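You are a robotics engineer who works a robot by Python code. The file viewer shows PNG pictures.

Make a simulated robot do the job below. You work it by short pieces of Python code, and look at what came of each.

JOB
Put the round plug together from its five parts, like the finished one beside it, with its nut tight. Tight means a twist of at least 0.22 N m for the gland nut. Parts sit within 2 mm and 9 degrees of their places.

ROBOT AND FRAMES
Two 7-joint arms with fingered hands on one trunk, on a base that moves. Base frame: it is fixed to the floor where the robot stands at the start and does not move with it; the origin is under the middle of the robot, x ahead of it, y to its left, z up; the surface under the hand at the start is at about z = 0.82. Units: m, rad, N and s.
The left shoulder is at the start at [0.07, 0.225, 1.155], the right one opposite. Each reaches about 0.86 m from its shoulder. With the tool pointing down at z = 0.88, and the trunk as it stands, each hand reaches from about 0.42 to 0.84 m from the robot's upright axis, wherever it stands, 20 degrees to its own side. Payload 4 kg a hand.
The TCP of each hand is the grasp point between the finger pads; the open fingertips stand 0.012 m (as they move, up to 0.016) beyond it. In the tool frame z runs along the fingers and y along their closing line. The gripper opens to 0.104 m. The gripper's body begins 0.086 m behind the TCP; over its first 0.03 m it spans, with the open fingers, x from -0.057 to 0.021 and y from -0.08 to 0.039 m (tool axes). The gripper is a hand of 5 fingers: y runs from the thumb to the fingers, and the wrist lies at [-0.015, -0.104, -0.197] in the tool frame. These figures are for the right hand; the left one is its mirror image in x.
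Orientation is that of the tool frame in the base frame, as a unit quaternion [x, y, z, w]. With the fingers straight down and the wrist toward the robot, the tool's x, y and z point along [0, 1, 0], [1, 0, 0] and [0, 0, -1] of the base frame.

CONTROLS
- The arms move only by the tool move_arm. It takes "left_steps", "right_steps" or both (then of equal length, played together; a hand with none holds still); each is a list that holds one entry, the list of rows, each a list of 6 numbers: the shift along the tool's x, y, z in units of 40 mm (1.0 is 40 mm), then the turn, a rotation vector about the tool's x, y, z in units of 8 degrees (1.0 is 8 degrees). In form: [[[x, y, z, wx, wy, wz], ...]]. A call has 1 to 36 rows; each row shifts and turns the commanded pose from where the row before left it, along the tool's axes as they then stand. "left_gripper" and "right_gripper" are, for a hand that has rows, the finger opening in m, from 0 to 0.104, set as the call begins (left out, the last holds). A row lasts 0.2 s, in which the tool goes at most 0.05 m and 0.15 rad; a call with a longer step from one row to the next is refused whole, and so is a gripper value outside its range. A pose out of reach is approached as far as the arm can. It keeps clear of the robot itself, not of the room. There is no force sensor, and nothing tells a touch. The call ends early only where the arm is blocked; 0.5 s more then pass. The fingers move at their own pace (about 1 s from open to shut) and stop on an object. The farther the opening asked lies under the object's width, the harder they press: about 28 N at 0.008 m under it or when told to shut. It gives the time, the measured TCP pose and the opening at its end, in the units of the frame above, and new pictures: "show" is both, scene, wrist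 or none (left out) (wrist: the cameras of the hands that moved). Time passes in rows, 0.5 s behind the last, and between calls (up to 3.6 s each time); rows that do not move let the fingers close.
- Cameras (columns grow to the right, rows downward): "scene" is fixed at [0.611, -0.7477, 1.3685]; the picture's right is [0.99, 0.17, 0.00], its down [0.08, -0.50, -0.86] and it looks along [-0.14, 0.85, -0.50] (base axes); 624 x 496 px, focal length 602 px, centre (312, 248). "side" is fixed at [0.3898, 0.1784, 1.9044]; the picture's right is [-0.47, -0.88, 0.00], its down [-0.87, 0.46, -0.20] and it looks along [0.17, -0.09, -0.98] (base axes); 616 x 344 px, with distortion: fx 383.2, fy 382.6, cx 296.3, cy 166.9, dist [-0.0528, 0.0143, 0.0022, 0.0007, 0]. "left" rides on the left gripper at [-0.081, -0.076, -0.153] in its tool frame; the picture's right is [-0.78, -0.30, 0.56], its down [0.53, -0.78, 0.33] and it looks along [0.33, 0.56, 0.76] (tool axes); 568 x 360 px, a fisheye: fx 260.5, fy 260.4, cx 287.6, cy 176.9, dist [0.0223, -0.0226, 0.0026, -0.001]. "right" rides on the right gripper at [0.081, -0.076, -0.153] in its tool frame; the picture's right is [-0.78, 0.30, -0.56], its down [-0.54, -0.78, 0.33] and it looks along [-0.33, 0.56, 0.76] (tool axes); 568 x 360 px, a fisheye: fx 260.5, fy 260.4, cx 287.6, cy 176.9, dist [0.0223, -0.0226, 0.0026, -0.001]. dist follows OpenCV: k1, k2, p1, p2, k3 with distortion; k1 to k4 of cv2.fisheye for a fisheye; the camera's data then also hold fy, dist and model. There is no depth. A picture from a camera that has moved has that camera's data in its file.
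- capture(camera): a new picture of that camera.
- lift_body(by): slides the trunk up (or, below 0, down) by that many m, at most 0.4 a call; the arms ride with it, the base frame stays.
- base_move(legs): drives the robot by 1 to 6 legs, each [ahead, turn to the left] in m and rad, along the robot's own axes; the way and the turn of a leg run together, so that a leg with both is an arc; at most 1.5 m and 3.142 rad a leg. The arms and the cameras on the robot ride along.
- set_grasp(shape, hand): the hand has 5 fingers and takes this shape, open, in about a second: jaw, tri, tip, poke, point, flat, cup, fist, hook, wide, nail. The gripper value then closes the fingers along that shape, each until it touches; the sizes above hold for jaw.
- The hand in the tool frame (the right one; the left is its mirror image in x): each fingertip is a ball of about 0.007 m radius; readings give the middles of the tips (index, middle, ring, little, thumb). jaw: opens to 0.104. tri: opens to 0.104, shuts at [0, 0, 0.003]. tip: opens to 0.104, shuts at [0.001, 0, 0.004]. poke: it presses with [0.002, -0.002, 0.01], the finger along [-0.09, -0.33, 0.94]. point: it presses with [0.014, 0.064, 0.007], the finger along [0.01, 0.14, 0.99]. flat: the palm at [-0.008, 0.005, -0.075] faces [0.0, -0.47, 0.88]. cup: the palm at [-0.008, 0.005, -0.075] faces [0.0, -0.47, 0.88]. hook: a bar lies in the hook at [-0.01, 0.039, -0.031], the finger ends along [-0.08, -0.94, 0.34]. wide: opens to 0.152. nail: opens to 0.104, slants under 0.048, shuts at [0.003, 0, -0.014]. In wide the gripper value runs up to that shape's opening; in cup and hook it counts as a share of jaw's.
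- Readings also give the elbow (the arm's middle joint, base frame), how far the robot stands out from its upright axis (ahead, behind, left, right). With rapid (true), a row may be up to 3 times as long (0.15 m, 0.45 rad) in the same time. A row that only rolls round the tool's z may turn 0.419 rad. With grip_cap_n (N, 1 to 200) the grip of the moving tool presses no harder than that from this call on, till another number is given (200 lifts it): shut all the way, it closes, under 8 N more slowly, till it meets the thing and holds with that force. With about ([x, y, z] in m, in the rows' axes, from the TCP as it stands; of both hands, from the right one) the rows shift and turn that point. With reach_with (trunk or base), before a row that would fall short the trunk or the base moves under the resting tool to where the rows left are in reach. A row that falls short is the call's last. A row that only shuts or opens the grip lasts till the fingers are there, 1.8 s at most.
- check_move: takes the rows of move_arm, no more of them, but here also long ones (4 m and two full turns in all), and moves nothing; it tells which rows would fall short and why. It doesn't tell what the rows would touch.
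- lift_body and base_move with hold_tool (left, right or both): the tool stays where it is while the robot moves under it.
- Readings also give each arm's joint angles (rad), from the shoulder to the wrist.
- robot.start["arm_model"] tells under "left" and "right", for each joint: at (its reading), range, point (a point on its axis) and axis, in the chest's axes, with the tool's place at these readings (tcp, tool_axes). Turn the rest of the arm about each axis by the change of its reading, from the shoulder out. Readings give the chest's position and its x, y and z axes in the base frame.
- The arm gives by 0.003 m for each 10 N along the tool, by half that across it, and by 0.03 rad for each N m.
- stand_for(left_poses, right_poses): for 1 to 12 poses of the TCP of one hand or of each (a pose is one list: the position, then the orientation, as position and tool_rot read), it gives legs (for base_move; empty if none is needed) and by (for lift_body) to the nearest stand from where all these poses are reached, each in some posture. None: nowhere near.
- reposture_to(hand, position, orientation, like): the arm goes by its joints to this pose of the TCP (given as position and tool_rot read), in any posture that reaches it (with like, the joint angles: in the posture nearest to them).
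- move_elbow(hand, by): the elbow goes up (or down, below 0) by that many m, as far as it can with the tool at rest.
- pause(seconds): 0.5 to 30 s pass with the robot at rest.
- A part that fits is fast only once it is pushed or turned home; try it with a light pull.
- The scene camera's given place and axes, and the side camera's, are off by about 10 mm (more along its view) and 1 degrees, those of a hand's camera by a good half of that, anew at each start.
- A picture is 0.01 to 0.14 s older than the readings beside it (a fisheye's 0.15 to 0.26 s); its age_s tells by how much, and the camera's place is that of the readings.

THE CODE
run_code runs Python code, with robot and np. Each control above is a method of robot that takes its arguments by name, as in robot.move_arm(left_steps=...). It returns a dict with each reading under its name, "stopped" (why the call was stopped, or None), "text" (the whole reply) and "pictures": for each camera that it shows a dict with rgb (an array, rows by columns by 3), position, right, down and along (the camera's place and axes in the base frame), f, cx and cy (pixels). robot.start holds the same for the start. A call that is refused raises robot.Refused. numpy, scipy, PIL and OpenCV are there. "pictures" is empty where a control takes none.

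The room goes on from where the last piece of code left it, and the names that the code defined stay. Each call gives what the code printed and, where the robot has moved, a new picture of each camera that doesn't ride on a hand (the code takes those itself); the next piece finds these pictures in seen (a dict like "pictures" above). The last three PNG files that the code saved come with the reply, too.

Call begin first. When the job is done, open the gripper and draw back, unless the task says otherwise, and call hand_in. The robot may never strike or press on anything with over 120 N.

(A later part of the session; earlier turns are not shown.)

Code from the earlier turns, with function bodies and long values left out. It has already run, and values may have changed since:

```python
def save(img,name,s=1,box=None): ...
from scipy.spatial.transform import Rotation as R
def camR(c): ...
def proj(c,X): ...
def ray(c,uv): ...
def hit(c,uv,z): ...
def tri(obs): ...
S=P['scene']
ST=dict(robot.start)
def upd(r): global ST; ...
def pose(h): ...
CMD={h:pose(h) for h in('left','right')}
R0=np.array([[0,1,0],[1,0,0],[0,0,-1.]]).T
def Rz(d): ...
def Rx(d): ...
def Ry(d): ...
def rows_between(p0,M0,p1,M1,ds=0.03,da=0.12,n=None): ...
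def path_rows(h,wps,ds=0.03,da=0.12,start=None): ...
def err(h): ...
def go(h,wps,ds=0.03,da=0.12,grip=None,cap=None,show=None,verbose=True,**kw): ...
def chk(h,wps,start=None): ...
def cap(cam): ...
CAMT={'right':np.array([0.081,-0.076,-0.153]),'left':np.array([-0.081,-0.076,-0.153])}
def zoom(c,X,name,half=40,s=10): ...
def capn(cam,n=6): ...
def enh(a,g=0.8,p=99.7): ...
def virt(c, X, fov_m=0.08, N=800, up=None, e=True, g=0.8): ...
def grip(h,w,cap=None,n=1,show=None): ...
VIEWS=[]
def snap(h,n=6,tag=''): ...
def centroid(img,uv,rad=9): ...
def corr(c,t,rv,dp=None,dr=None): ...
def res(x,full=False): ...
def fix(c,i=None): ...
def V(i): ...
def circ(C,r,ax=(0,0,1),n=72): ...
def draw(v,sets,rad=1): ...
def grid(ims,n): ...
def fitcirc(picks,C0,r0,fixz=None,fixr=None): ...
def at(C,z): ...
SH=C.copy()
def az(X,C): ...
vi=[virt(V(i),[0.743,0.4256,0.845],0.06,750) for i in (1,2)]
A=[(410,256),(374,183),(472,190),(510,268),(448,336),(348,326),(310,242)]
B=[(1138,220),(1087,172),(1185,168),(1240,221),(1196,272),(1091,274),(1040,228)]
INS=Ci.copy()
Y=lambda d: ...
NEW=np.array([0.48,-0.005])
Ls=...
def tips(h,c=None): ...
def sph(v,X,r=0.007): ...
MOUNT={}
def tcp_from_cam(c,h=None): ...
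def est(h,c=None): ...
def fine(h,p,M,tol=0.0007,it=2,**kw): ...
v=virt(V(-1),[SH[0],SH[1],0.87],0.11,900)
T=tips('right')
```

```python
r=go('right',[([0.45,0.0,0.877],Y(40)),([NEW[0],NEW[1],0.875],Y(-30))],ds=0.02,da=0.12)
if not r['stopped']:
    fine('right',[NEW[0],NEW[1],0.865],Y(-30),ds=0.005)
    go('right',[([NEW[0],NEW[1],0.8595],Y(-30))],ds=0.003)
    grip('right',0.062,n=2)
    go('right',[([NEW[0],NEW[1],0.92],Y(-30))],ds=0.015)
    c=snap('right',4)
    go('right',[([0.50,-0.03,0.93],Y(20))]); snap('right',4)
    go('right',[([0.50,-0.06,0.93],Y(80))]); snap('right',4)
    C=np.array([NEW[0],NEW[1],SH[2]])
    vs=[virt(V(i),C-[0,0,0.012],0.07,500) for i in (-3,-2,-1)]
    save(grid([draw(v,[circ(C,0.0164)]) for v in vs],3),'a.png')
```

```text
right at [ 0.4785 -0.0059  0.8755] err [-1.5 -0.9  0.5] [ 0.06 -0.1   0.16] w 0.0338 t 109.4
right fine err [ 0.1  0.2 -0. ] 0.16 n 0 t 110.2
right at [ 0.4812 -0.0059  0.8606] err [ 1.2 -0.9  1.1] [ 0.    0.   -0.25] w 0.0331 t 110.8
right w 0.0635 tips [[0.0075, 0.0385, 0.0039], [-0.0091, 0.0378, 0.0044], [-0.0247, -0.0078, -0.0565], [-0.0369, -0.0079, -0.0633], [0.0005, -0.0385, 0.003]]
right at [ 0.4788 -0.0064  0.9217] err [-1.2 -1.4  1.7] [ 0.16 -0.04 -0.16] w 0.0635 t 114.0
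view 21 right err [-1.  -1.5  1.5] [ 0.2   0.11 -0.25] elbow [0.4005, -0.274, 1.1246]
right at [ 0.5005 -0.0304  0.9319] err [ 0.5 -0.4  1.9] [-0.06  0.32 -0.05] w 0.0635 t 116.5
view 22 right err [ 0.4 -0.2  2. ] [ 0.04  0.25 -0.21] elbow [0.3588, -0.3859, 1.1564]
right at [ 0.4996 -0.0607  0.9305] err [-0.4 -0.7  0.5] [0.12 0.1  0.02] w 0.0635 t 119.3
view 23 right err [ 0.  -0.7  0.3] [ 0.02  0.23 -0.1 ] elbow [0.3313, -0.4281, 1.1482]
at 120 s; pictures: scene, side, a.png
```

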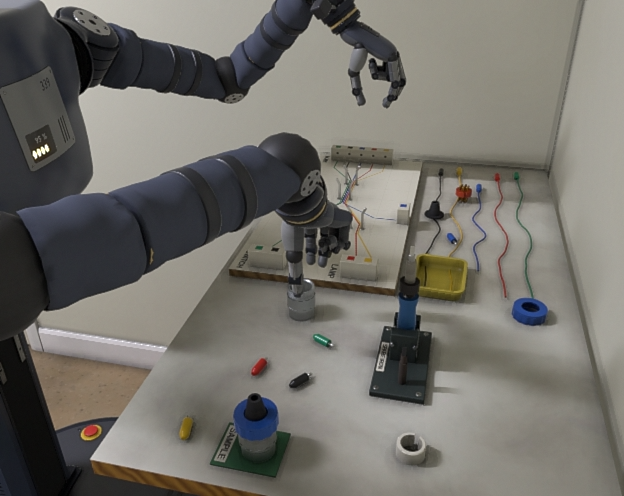

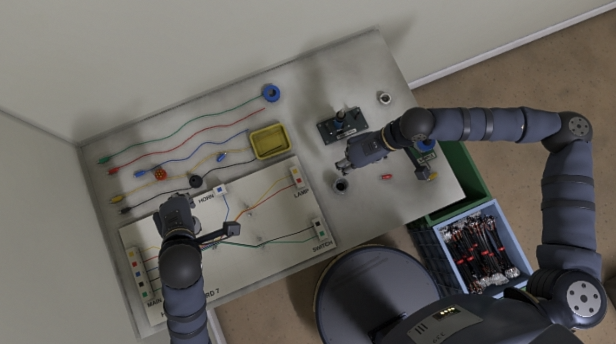

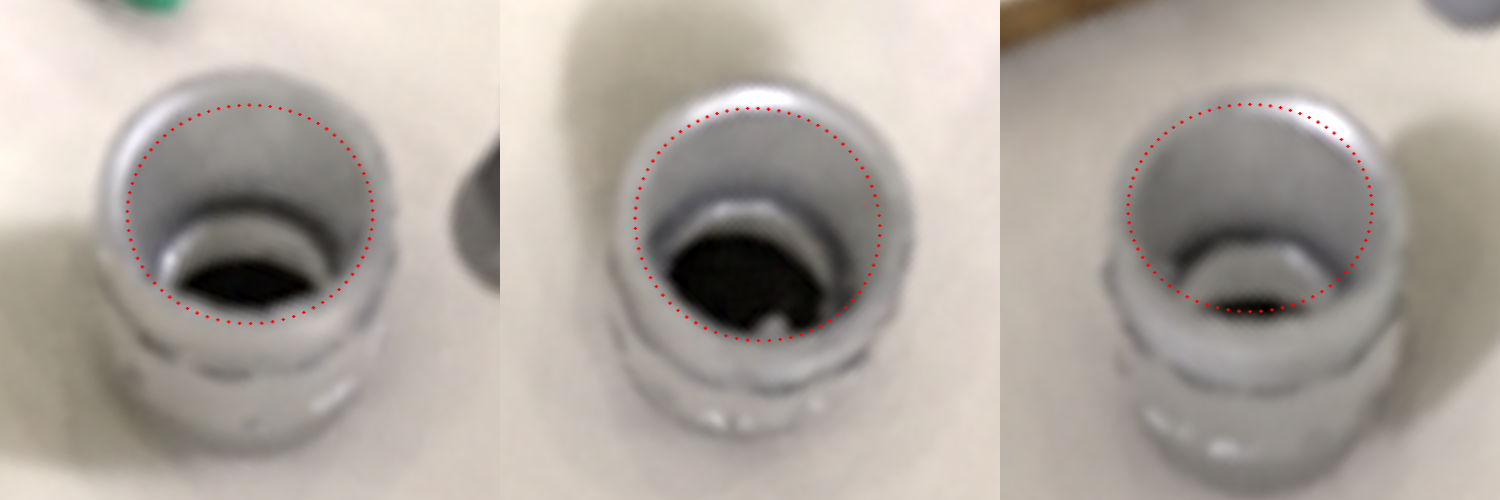

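```python
SH=np.array([0.480,-0.0057,0.8742])
go('right',[([0.48,-0.10,1.02],Y(60)),([0.44,-0.24,1.05],Y(20))])
r=upd(robot.base_move(legs=[[0.08,0.0]])); print(r['text'])
for h in CMD: CMD[h]=est(h)
```

```text
right at [ 0.4424 -0.2397  1.05  ] err [2.4 0.3 0. ] [-0.19  0.13 -0.05] w 0.0635 t 122.4
t: 124.0
left_position: [0.638, 0.3523, 1.0503]
left_tool_rot: [0.706, 0.708, 0.003, 0.0]
left_gripper_width: 0.0301
left_shape: tri
left_fingertips: [[-0.0078, 0.0217, 0.0035], [0.0091, 0.0213, 0.0038], [0.0255, -0.007, -0.055], [0.0372, -0.0076, -0.0608], [-0.0002, -0.023, 0.0032]]
left_joint angles: [0.899, 0.901, -0.335, 1.845, 0.935, -1.721, 0.424]
left_elbow: [0.3266, 0.4823, 1.0505]
right_position: [0.521, -0.2393, 1.0502]
right_tool_rot: [0.574, 0.819, 0.0, 0.001]
right_gripper_width: 0.0635
right_shape: tri
right_fingertips: [[0.0075, 0.0385, 0.0039], [-0.0091, 0.0378, 0.0044], [-0.025, -0.0065, -0.0557], [-0.0361, -0.0086, -0.0623], [0.0005, -0.0385, 0.003]]
right_joint angles: [1.833, 1.311, -1.538, 2.302, 1.412, -1.23, 0.702]
right_elbow: [0.2503, -0.5425, 1.1883]
trunk travel left (down, up): [-0.658, 0.282]
robot x, y, heading: [0.0807, 0.0004, -0.002]
stands out: [0.618, 0.27, 0.559, 0.606]
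chest position: [0.0782, -0.0002, 1.1624]
chest axes: [[1.0, 0.0006, 0.001], [-0.0006, 1.0, 0.0], [-0.001, 0.0, 1.0]]
at 124 s; pictures: scene, side
```

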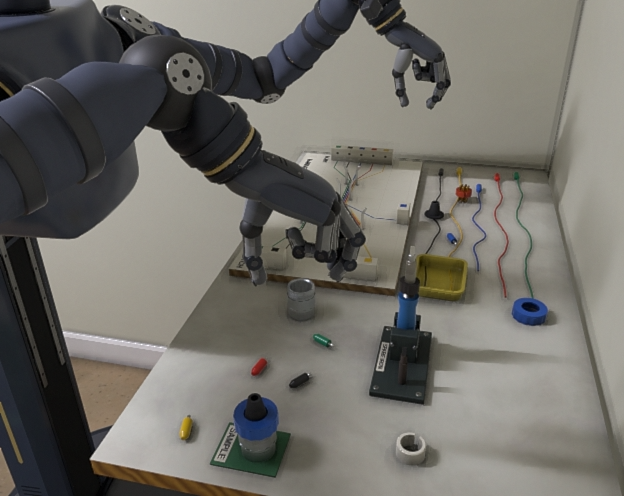

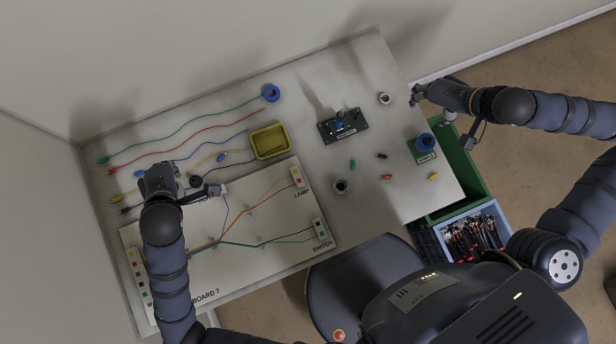

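```python
upd(robot.set_grasp(shape='tip',hand='left')); grip('left',0.036)
chk('left',[([INS[0],INS[1],0.93],Y(37.5)),([INS[0],INS[1],0.857],Y(37.5)),([INS[0],INS[1],0.96],Y(37.5)),([0.55,0.2,0.98],Y(-20)),([SH[0],SH[1],0.95],Y(-60)),([SH[0],SH[1],0.885],Y(-60))])
chk('left',[([0.814,0.035,1.05],Y(0)),([0.814,0.035,0.835],Y(0))])
M=Rx(15)@R0; off=M@CAMT['left']; print(off)
p=np.array([SH[0]-off[0],SH[1]-off[1],0.905]); print(p)
go('left',[([0.57,0.2,1.0],R0),(p+[0,0,0.04],M),(p,M)]); snap('left',8)
go('left',[(p+[-0.03,0,0],M)]); snap('left',8)
go('left',[(p+[0.035,0.0,0],M)]); snap('left',8)
vs=[virt(V(i),SH,0.05,500,up=np.array([1.,0,0])) for i in (-3,-2,-1)]
save(grid([draw(v,[circ(SH,0.0164)]) for v in vs],3),'a.png')
```

```text
left w 0.0343 tips [[0.0003, 0.0254, 0.004], [0.009, -0.004, -0.0477], [0.0255, -0.007, -0.055], [0.0358, -0.0078, -0.0616], [-0.0004, -0.0262, 0.003]]
every row is in reach
left fingertips at the last pose, as now bent (base frame): [[0.493, -0.026, 0.88], [0.487, 0.004, 0.932], [0.499, 0.014, 0.94], [0.508, 0.021, 0.947], [0.468, 0.018, 0.882]]
every row is in reach
left fingertips at the last pose, as now bent (base frame): [[0.84, 0.036, 0.83], [0.811, 0.045, 0.881], [0.808, 0.061, 0.889], [0.807, 0.072, 0.896], [0.789, 0.036, 0.831]]
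[-0.076  -0.1178  0.1268]
[0.556  0.1121 0.905 ]
left at [0.5575 0.1123 0.9048] err [ 1.5  0.2 -0.2] [ 0.19  0.26 -0.13] w 0.0362 t 129.7
view 24 left err [1.3 0.2 0.1] [ 0.11  0.34 -0.12] elbow [0.4312, 0.3879, 1.0834]
left at [0.5276 0.1136 0.9072] err [1.6 1.5 2.2] [ 0.11  0.18 -0.14] w 0.0362 t 130.8
view 25 left err [2.1 1.4 2.2] [ 0.11  0.34 -0.12] elbow [0.4302, 0.3877, 1.0899]
left at [0.5901 0.1129 0.9049] err [-0.9  0.8 -0.1] [ 0.11  0.34 -0.12] w 0.0362 t 132.3
view 26 left err [-1.2  0.9 -0.3] [ 0.11  0.36 -0.28] elbow [0.4337, 0.3847, 1.0987]
at 133 s; pictures: scene, side, a.png
```

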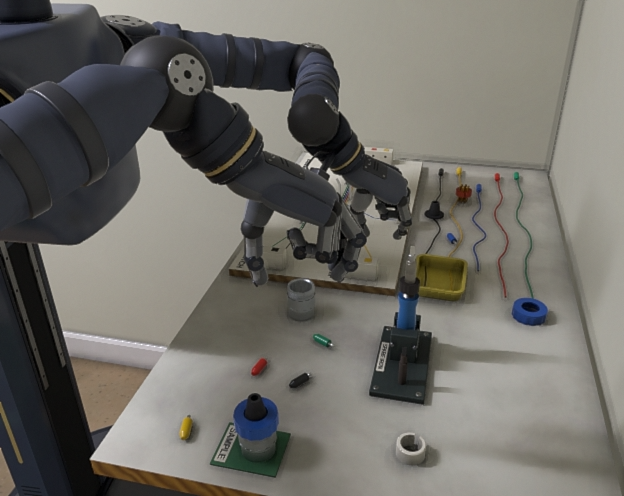

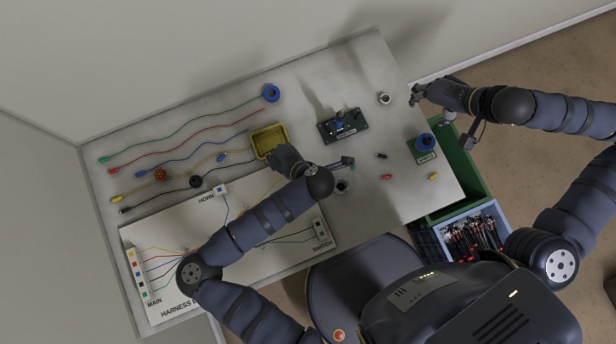

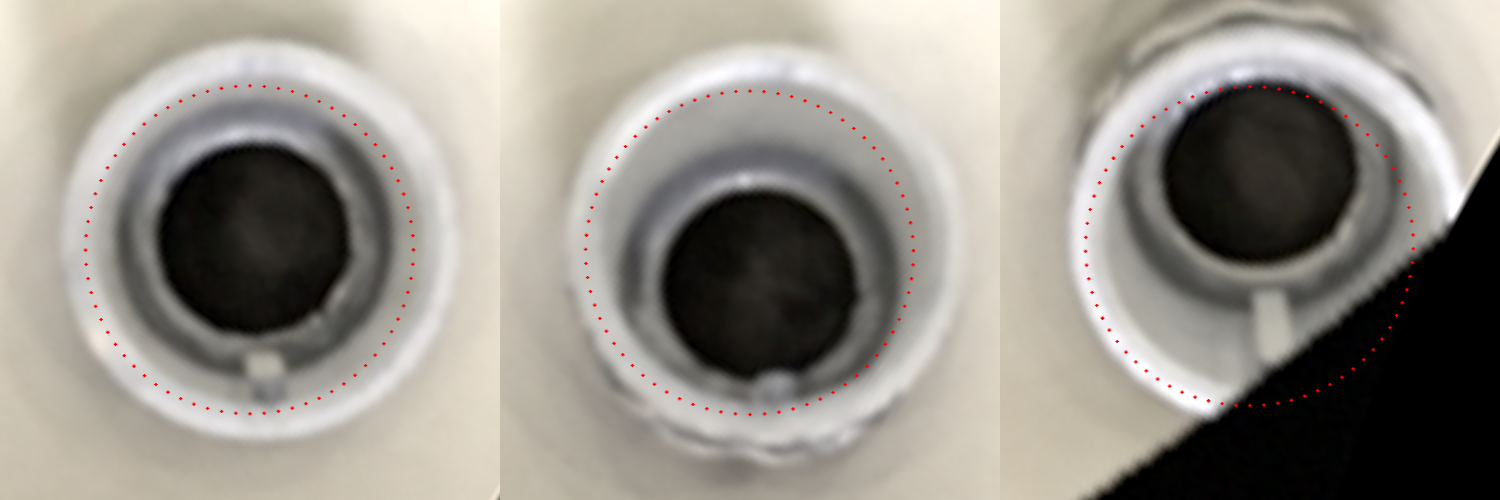

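```python
KEY=184.0; SHL=SH+[0.001,-0.001,0]
go('left',[([0.58,0.15,0.97],R0),([0.70,0.38,0.97],Y(30)),([INS[0],INS[1],0.93],Y(37.5))])
fine('left',[INS[0],INS[1],0.88],Y(37.5)); snap('left',8)
def cups(C,notch,Rm=np.eye(3)): return np.array([C]+[C+Rm@(0.0079*np.array([np.cos(a),np.sin(a),0])) for a in np.radians(notch+30+60*np.arange(6))])
v=virt(V(-1),INS+[0,0,0.005],0.08,900); T=tips('left')
save(draw(v,[cups(INS,-82.5),circ(at(INS,0.849),0.0157),sph(v,T[0]),sph(v,T[4])],2),'a.png')
```

```text
left at [0.7496 0.4291 0.9297] err [ 2.4  2.7 -0.3] [ 0.1   0.46 -0.12] w 0.0362 t 136.2
left fine err [-0.6 -1.9 -0.6] 0.56 n 2 t 138.1
view 27 left err [-0.  -1.4 -0.2] [-0.36  0.31  0.29] elbow [0.3631, 0.4696, 1.0935]
at 139 s; pictures: scene, side, a.png
```

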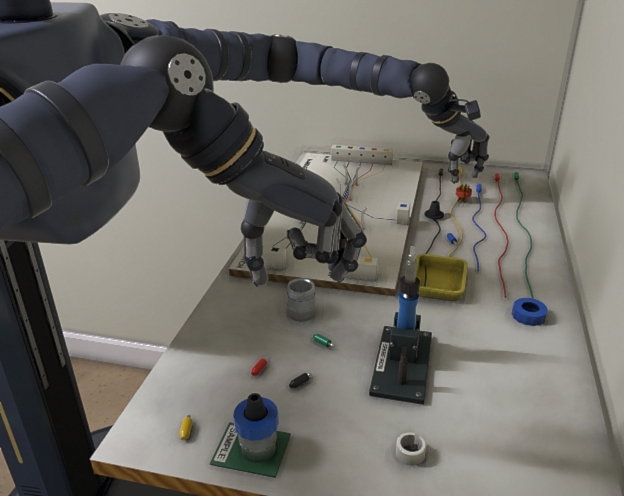

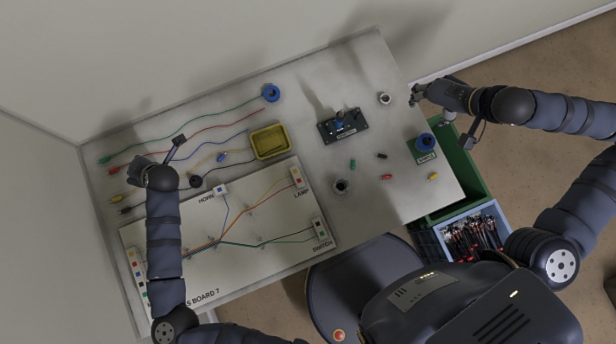

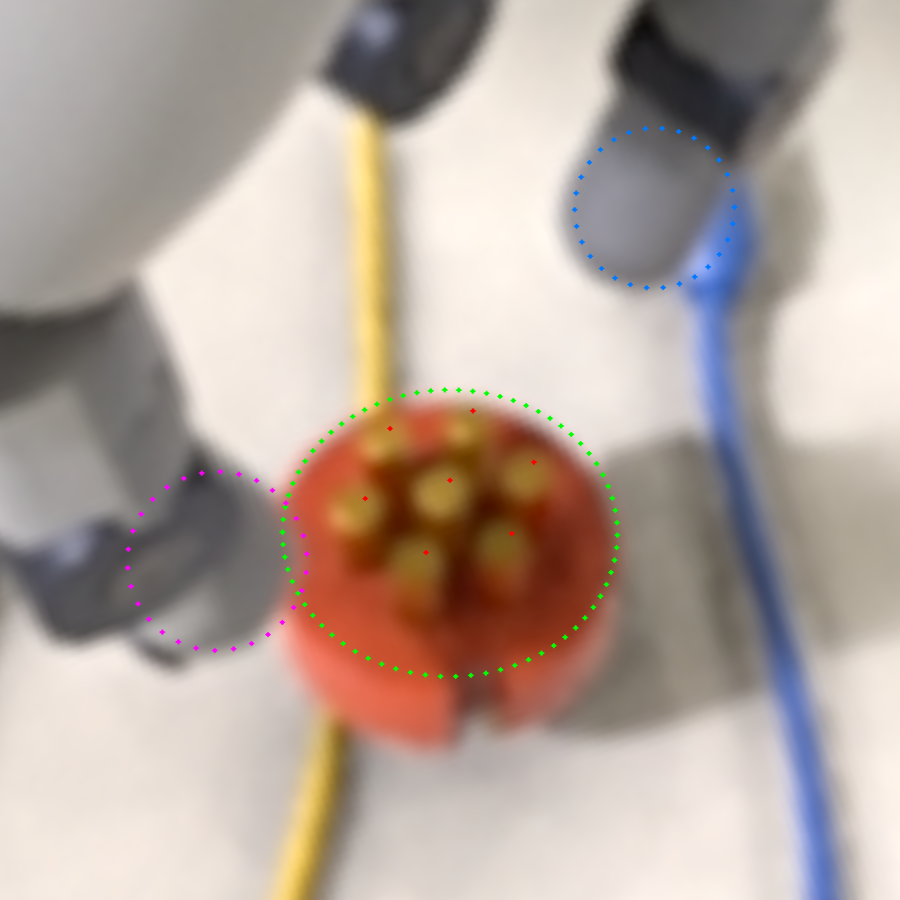

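```python
print(tri([(vi[0],A[0]),(vi[1],(B[0][0]-750,B[0][1])),(v,(441,495))]))
pts=[(441,495),(382,440),(466,428),(526,477),(503,549),(418,565),(357,513)]
for z in (0.8565,0.858):
    H=np.array([hit(v,uv,z) for uv in pts]); Cc=H.mean(0); print(z,Cc,[az(x,Cc)[0] for x in H[1:]], np.mean([az(x,Cc)[1] for x in H[1:]]))
pe,Me=est('left',VIEWS[-1]); print(pe, tcp_from_cam(VIEWS[-1])[0], VIEWS[-1]['meas'][0])
```

```text
(array([0.7465, 0.4257, 0.8578]), [array([-4.4,  5.5]), array([10.7,  4.9]), array([  1.6, -10.9])])
0.8565 [0.7464 0.4253 0.8565] [np.float64(126.0), np.float64(66.2), np.float64(7.0), np.float64(-53.2), np.float64(-112.8), np.float64(-172.5)] 0.007850000000000001
0.858 [0.7463 0.4244 0.858 ] [np.float64(126.0), np.float64(66.2), np.float64(7.0), np.float64(-53.2), np.float64(-112.8), np.float64(-172.5)] 0.007766666666666667
[0.7465 0.4246 0.8797] [0.7457 0.4242 0.8795] [0.7472 0.425  0.8798]
at 139 s; pictures: none, as the robot has not moved
```

```python
INS=np.array([0.7464,0.4251,0.8572]); NOTCH=-83.2
def nudge(h,d,ds=0.01,rz=0,**kw):
    p,M=CMD[h]; return go(h,[(p+np.array(d,float),Rz(rz)@M)],ds=ds,**kw)
nudge('left',[0,0,0.015])
upd(robot.set_grasp(shape='tri',hand='left')); grip('left',0.046)
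fine('left',[INS[0],INS[1],0.862],Y(37.5),tol=0.001,it=1,ds=0.015); c=snap('left',8)
v=virt(V(-1),INS+[0,0,-0.003],0.08,900); 
def tipsc(c):
    p,M=tcp_from_cam(c); return p+np.array(c['tips'])@M.T
T=tipsc(c); print(tcp_from_cam(c)[0],T[[0,1,4]])
save(draw(v,[cups(INS,NOTCH),circ(at(INS,0.849),0.0157),sph(v,T[0]),sph(v,T[1]),sph(v,T[4])],2),'a.png')
```

```text
left at [0.7478 0.4249 0.8938] err [ 0.6 -1.5 -1.2] [-0.36  0.31  0.29] w 0.0362 t 139.5
left w 0.0448 tips [[-0.0082, 0.03, 0.0041], [0.0093, 0.0286, 0.0041], [0.0255, -0.007, -0.055], [0.0355, -0.0083, -0.0615], [-0.0002, -0.0313, 0.0028]]
left fine err [2.2 0.1 0.8] 0.46 n 1 t 143.7
view 28 left err [3.  0.6 0.6] [-0.25 -0.26 -0.22] elbow [0.3634, 0.4696, 1.0902]
[0.7478 0.4242 0.8632] [[0.7767 0.4359 0.8592]
 [0.765  0.449  0.859 ]
 [0.7231 0.4051 0.8604]]
at 144 s; pictures: scene, side, a.png
```

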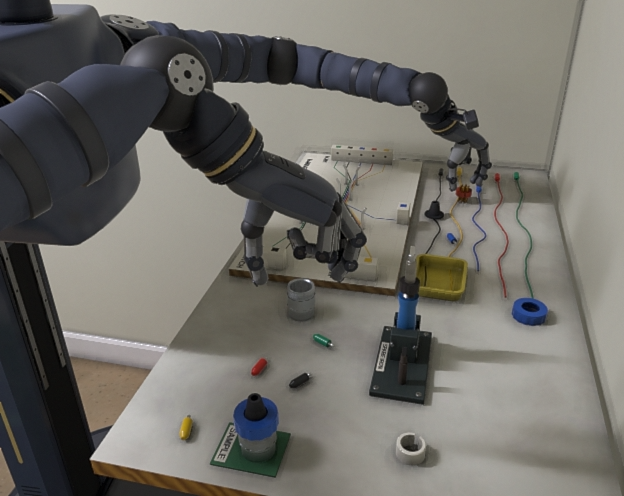

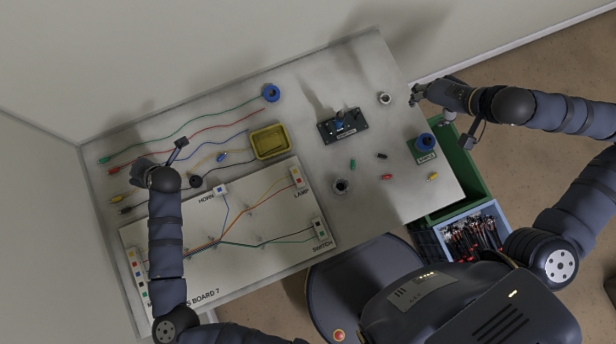

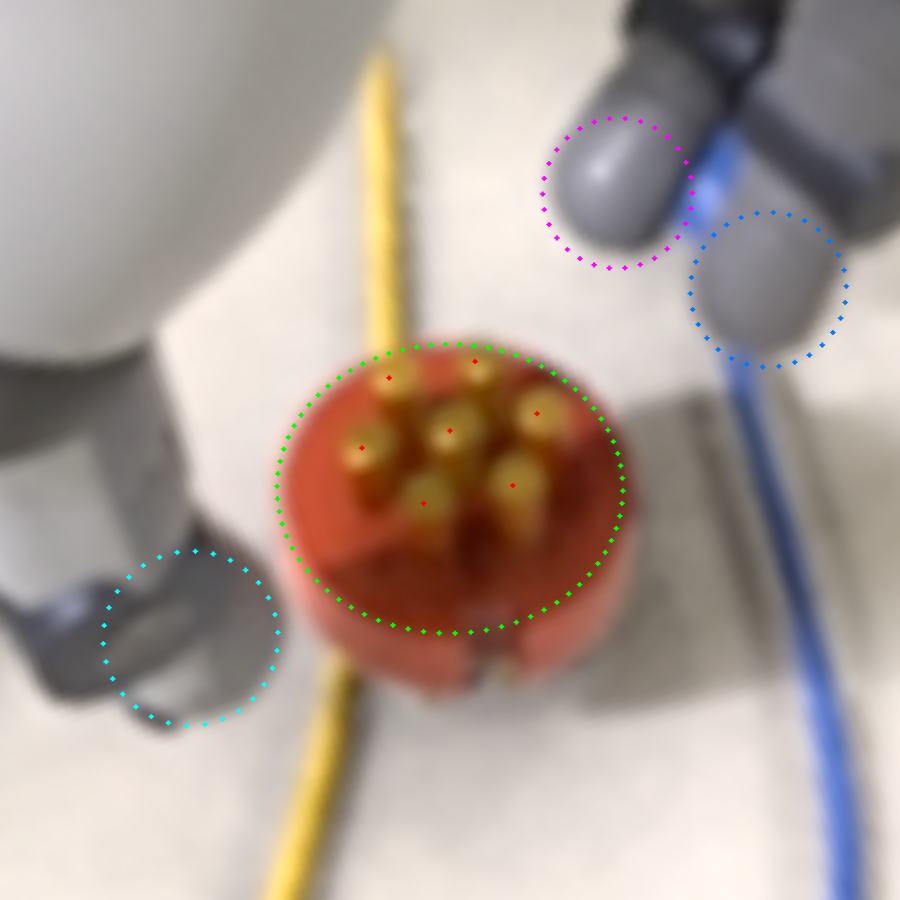

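```python
nudge('left',[-0.0007,0.0009,-0.0120],ds=0.006)
grip('left',0.038); c=snap('left',6); T=tipsc(c); print(tcp_from_cam(c)[0],T[[0,1,4]])
v=virt(V(-1),INS+[0,0,-0.008],0.07,700)
a=draw(v,[cups(INS,NOTCH),circ(at(INS,0.849),0.0157),sph(v,T[0]),sph(v,T[1]),sph(v,T[4])],2)
s=capn('scene',6); b=virt(s,[0.7395,0.4256,0.8474],0.12,700)['rgb']
save(np.hstack([a,b]),'a.png')
```

```text
left at [0.7475 0.4256 0.8484] err [ 1.8 -0.4 -1.6] [-0.1  -0.21 -0.22] w 0.0451 t 145.2
left w 0.0359 tips [[-0.0083, 0.0258, 0.0038], [0.0092, 0.0258, 0.004], [0.0248, -0.0067, -0.0557], [0.0366, -0.0083, -0.0623], [0.0012, -0.0258, 0.0029]]
view 29 left err [ 1.7 -0.3 -1.5] [-0.1  -0.21 -0.22] elbow [0.3588, 0.4725, 1.0843]
[0.7472 0.4262 0.8502] [[0.7728 0.4352 0.8465]
 [0.7637 0.4499 0.8455]
 [0.7255 0.4104 0.8478]]
at 147 s; pictures: scene, side, a.png
```

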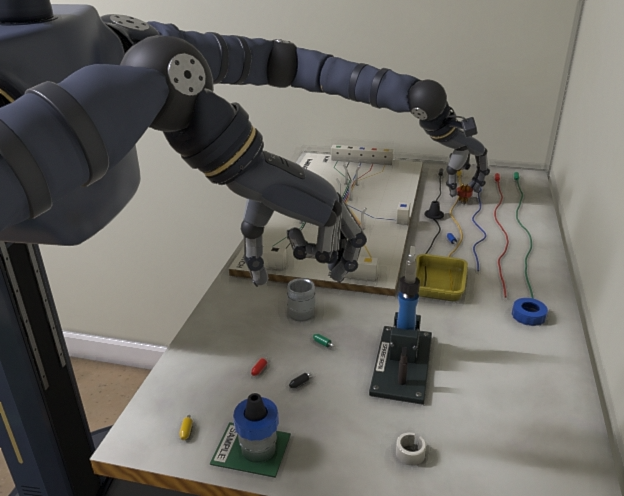

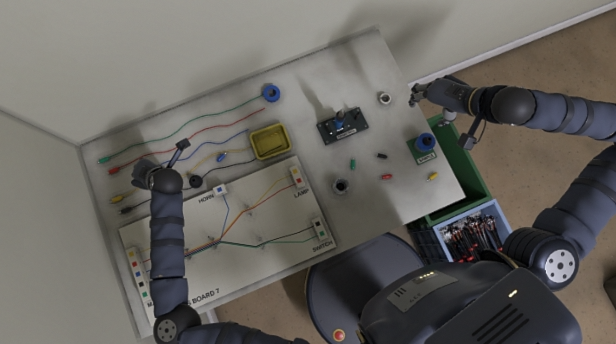

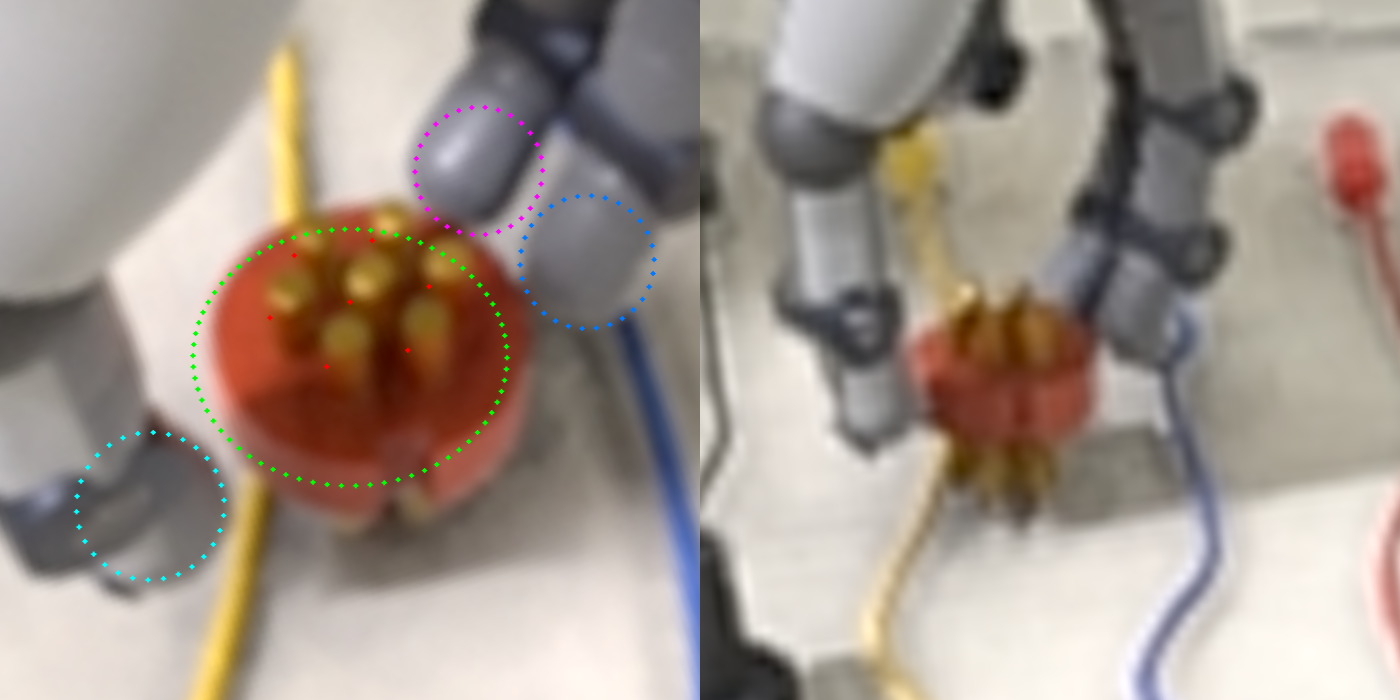

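```python
Cn=hit(v,(368,278),0.8572); p,M=tcp_from_cam(VIEWS[-1]); dt=M.T@(Cn-p); print(Cn,dt)
d=M@np.array([dt[0]-0.0003,dt[1]-0.0008,0]); d[2]=0.0015; print(d)
nudge('left',d)
grip('left',0.0,cap=7,n=3)
c=snap('left',6); T=tipsc(c)
v=virt(V(-1),INS+[0,0,-0.008],0.07,700)
a=draw(v,[sph(v,T[0]),sph(v,T[1]),sph(v,T[4])],2)
s=capn('scene',6); b=virt(s,[0.7395,0.4256,0.8474],0.12,700)['rgb']
save(np.hstack([a,b]),'a.png')
```

```text
[0.7485 0.4277 0.8572] [ 0.0004  0.002  -0.007 ]
[0.0009 0.0008 0.0015]
left at [0.7475 0.4263 0.851 ] err [ 0.9 -0.5 -0.5] [-0.1  -0.21 -0.22] w 0.0382 t 147.1
left w 0.0258 tips [[-0.0093, 0.0201, 0.0038], [0.0094, 0.0203, 0.0045], [0.0252, -0.007, -0.0627], [0.0359, -0.0077, -0.0679], [-0.0001, -0.0211, 0.0031]]
view 30 left err [ 1.  -0.5 -0.3] [-0.31 -0.36 -0.22] elbow [0.36, 0.4724, 1.0832]
at 149 s; pictures: scene, side, a.png
```

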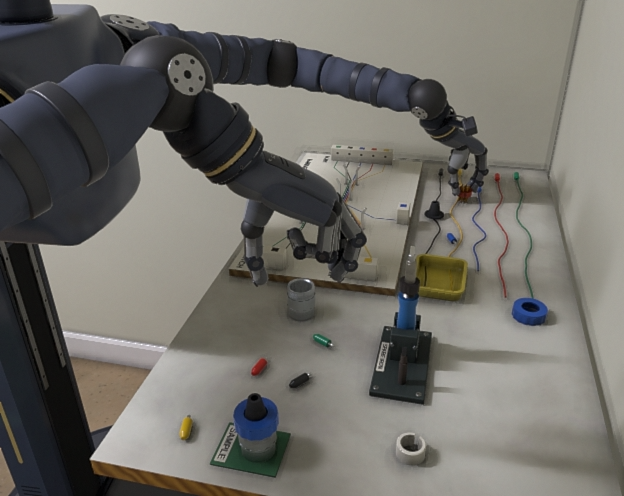

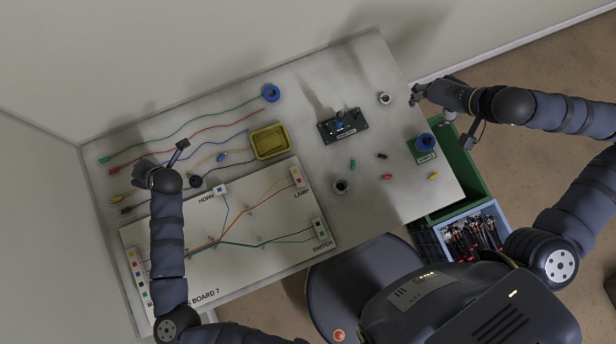

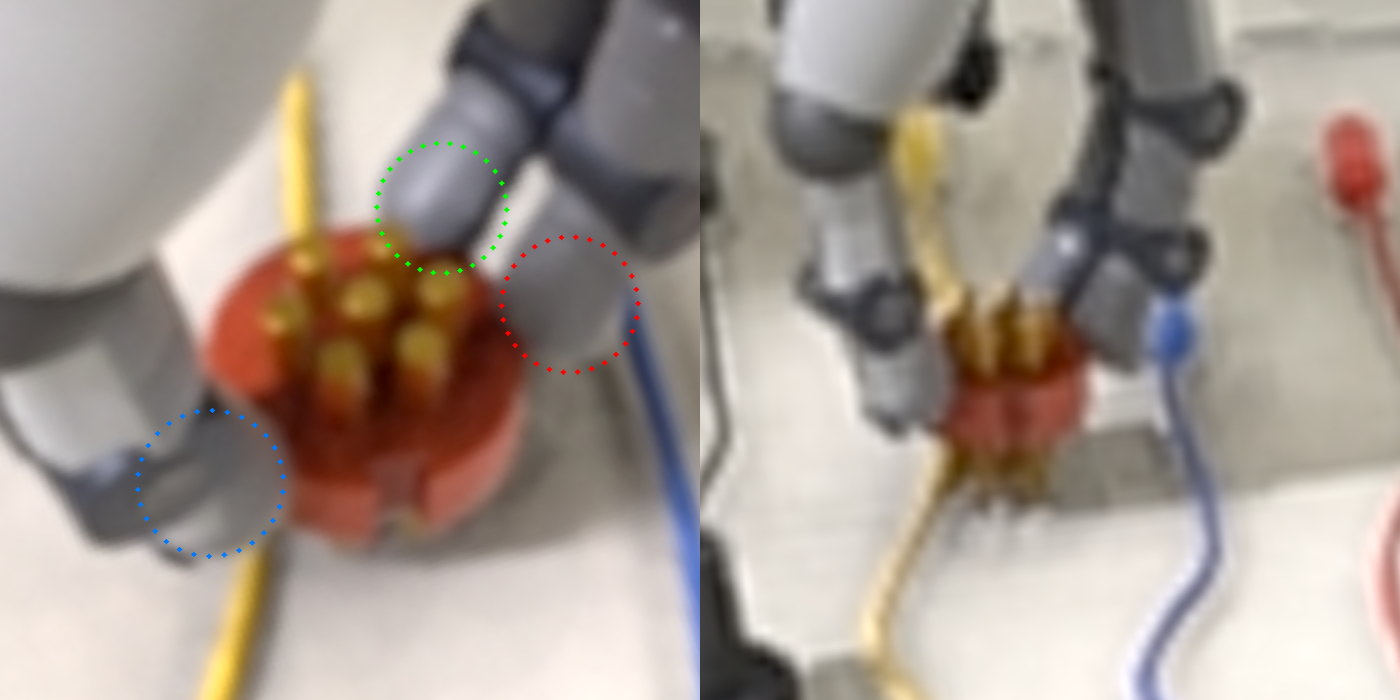

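```python
nudge('left',[0,0,0.02],ds=0.007)
nudge('left',[0,0,0.09],ds=0.02)
c=snap('left',4); print(ST['left_gripper_width'])
p,M=tcp_from_cam(c); a=virt(V(-1),p,0.07,700)['rgb']
go('left',[([0.60,0.22,0.97],Y(-10)),([SH[0],SH[1],0.96],Y(-55))],ds=0.025)
c=snap('left',6); print(ST['left_gripper_width'])
p,M=tcp_from_cam(c); b=virt(V(-1),p,0.07,700)['rgb']
save(np.hstack([a,b]),'a.png')
```

```text
left at [0.7483 0.4268 0.8697] err [ 1.7  0.  -1.8] [-0.2  -0.15 -0.22] w 0.0263 t 150.3
left at [0.7488 0.425  0.9622] err [ 2.2 -1.8  0.7] [-0.1  -0.21 -0.22] w 0.0263 t 151.6
view 31 left err [ 2.8 -0.6 -1.7] [-0.15 -0.31 -0.22] elbow [0.3634, 0.4755, 1.1244]
0.0263
left at [ 0.4828 -0.0013  0.9591] err [ 2.8  4.4 -0.9] [0.   0.   0.02] w 0.0268 t 157.0
view 32 left err [ 3.6  3.3 -2. ] [-0.22 -0.07  0.06] elbow [0.4264, 0.3989, 1.1013]
0.0243
at 157 s; pictures: scene, side, a.png
```

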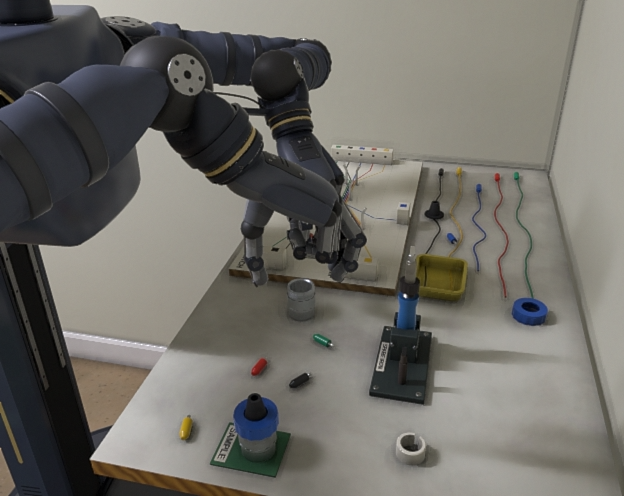

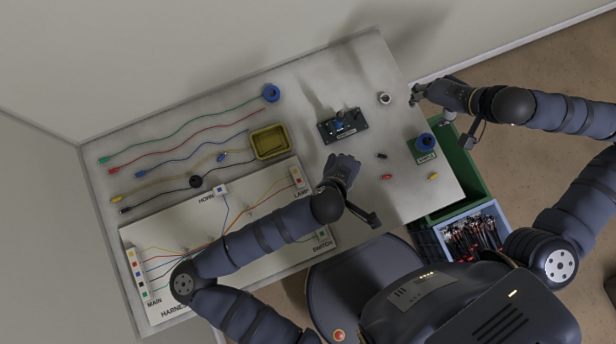

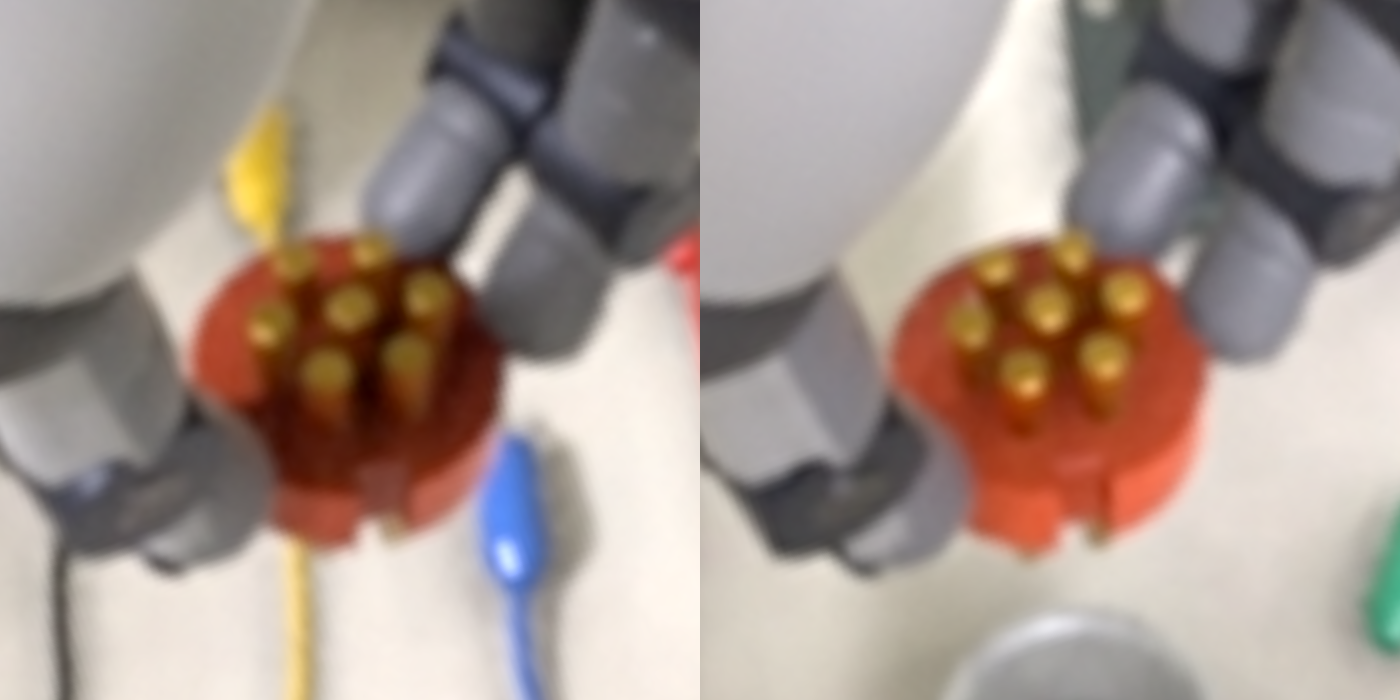

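```python
go('right',[([0.52,-0.26,1.17],Y(20))])
fine('left',[SHL[0],SHL[1],0.918],Y(-55),tol=0.001,it=1,ds=0.015)
c=snap('left',8); p,M=tcp_from_cam(c); print(p)
v=virt(V(-1),p+[0,0,-0.018],0.09,900)
s=capn('scene',8); SHS=hit(S,(301,285),0.868); print(SHS); vsn=virt(s,SHS+[0,0,0.015],0.10,900)
save(np.hstack([draw(v,[circ(SHL,0.0164)]),vsn['rgb']]),'a.png')
```

```text
right at [ 0.5216 -0.2586  1.1698] err [ 1.6  1.4 -0.2] [ 0.    0.   -0.05] w 0.0635 t 159.1
left fine err [-0.4  0.2  0.4] 0.23 n 1 t 160.6
view 33 left err [-0.2  0.5  0.4] [0.   0.   0.28] elbow [0.4227, 0.397, 1.0796]
[ 0.4803 -0.007   0.9187]
[ 0.4694 -0.011   0.868 ]
at 161 s; pictures: scene, side, a.png
```

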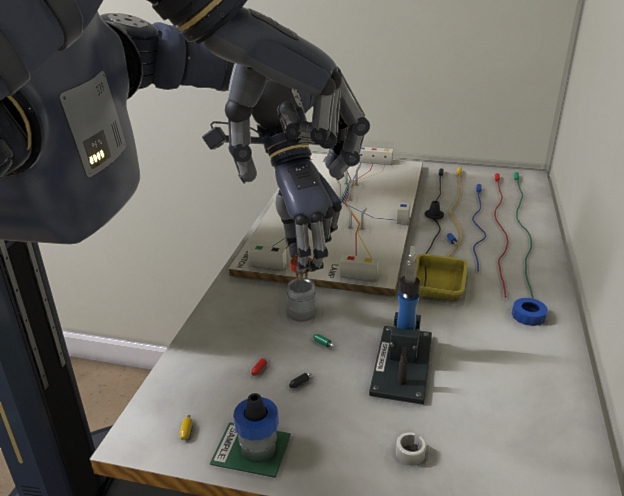

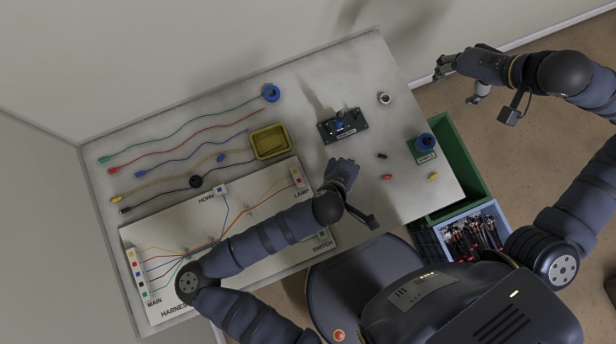

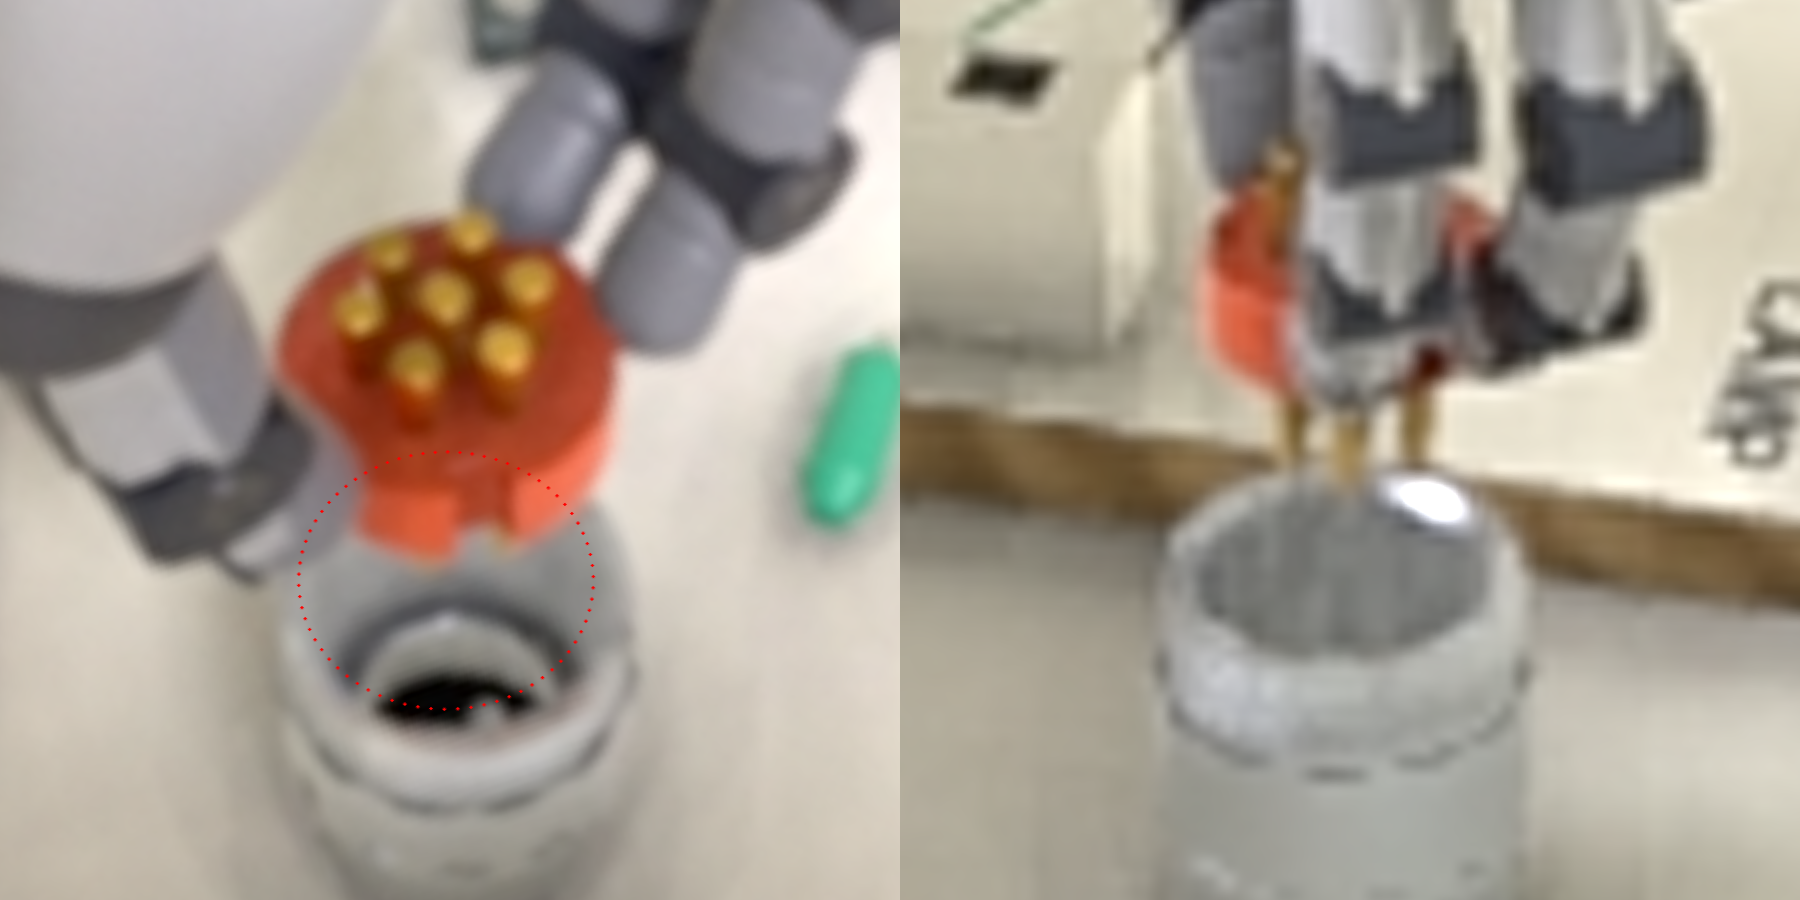

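```python
pts=[(447,297),(391,252),(472,232),(530,279),(504,349),(416,364),(360,312)]
z=p[2]+0.0057
H=np.array([hit(v,uv,z) for uv in pts]); Cc=H.mean(0); print(z,Cc,[az(x,Cc)[0] for x in H[1:]], np.mean([az(x,Cc)[1] for x in H[1:]]))
sc=fitcirc([(v,[(455,728),(560,690),(360,690),(600,610)])],SHL,0.0164,fixz=0.8742,fixr=0.0164)
print('key',az(hit(v,(487,712),0.871),sc))
nudge('left',[-0.0012,-0.0008,-0.021],ds=0.007)
c=snap('left',8); p,M=tcp_from_cam(c); print(p)
v=virt(V(-1),p+[0,0,-0.012],0.07,900)
s=capn('scene',8); vsn=virt(s,SHS+[0,0,0.005],0.08,900)
save(np.hstack([v['rgb'],vsn['rgb']]),'a.png')
```

```text
0.9243910350314661 [ 0.4813 -0.0069  0.9244] [np.float64(34.6), np.float64(-27.1), np.float64(-84.3), np.float64(-147.6), np.float64(151.1), np.float64(92.8)] 0.007766666666666667
fit [ 0.4788 -0.0075  0.8742  0.0164] rms mm 0.25
key (np.float64(-175.3), np.float64(0.0137))
left at [ 0.4797 -0.009   0.8976] err [-0.1 -1.5  0.6] [ 0.03 -0.11  0.28] w 0.0262 t 162.4
view 34 left err [-0.2 -1.7  0.5] [0.   0.   0.28] elbow [0.4207, 0.3947, 1.0651]
[ 0.4792 -0.0104  0.8991]
at 163 s; pictures: scene, side, a.png
```

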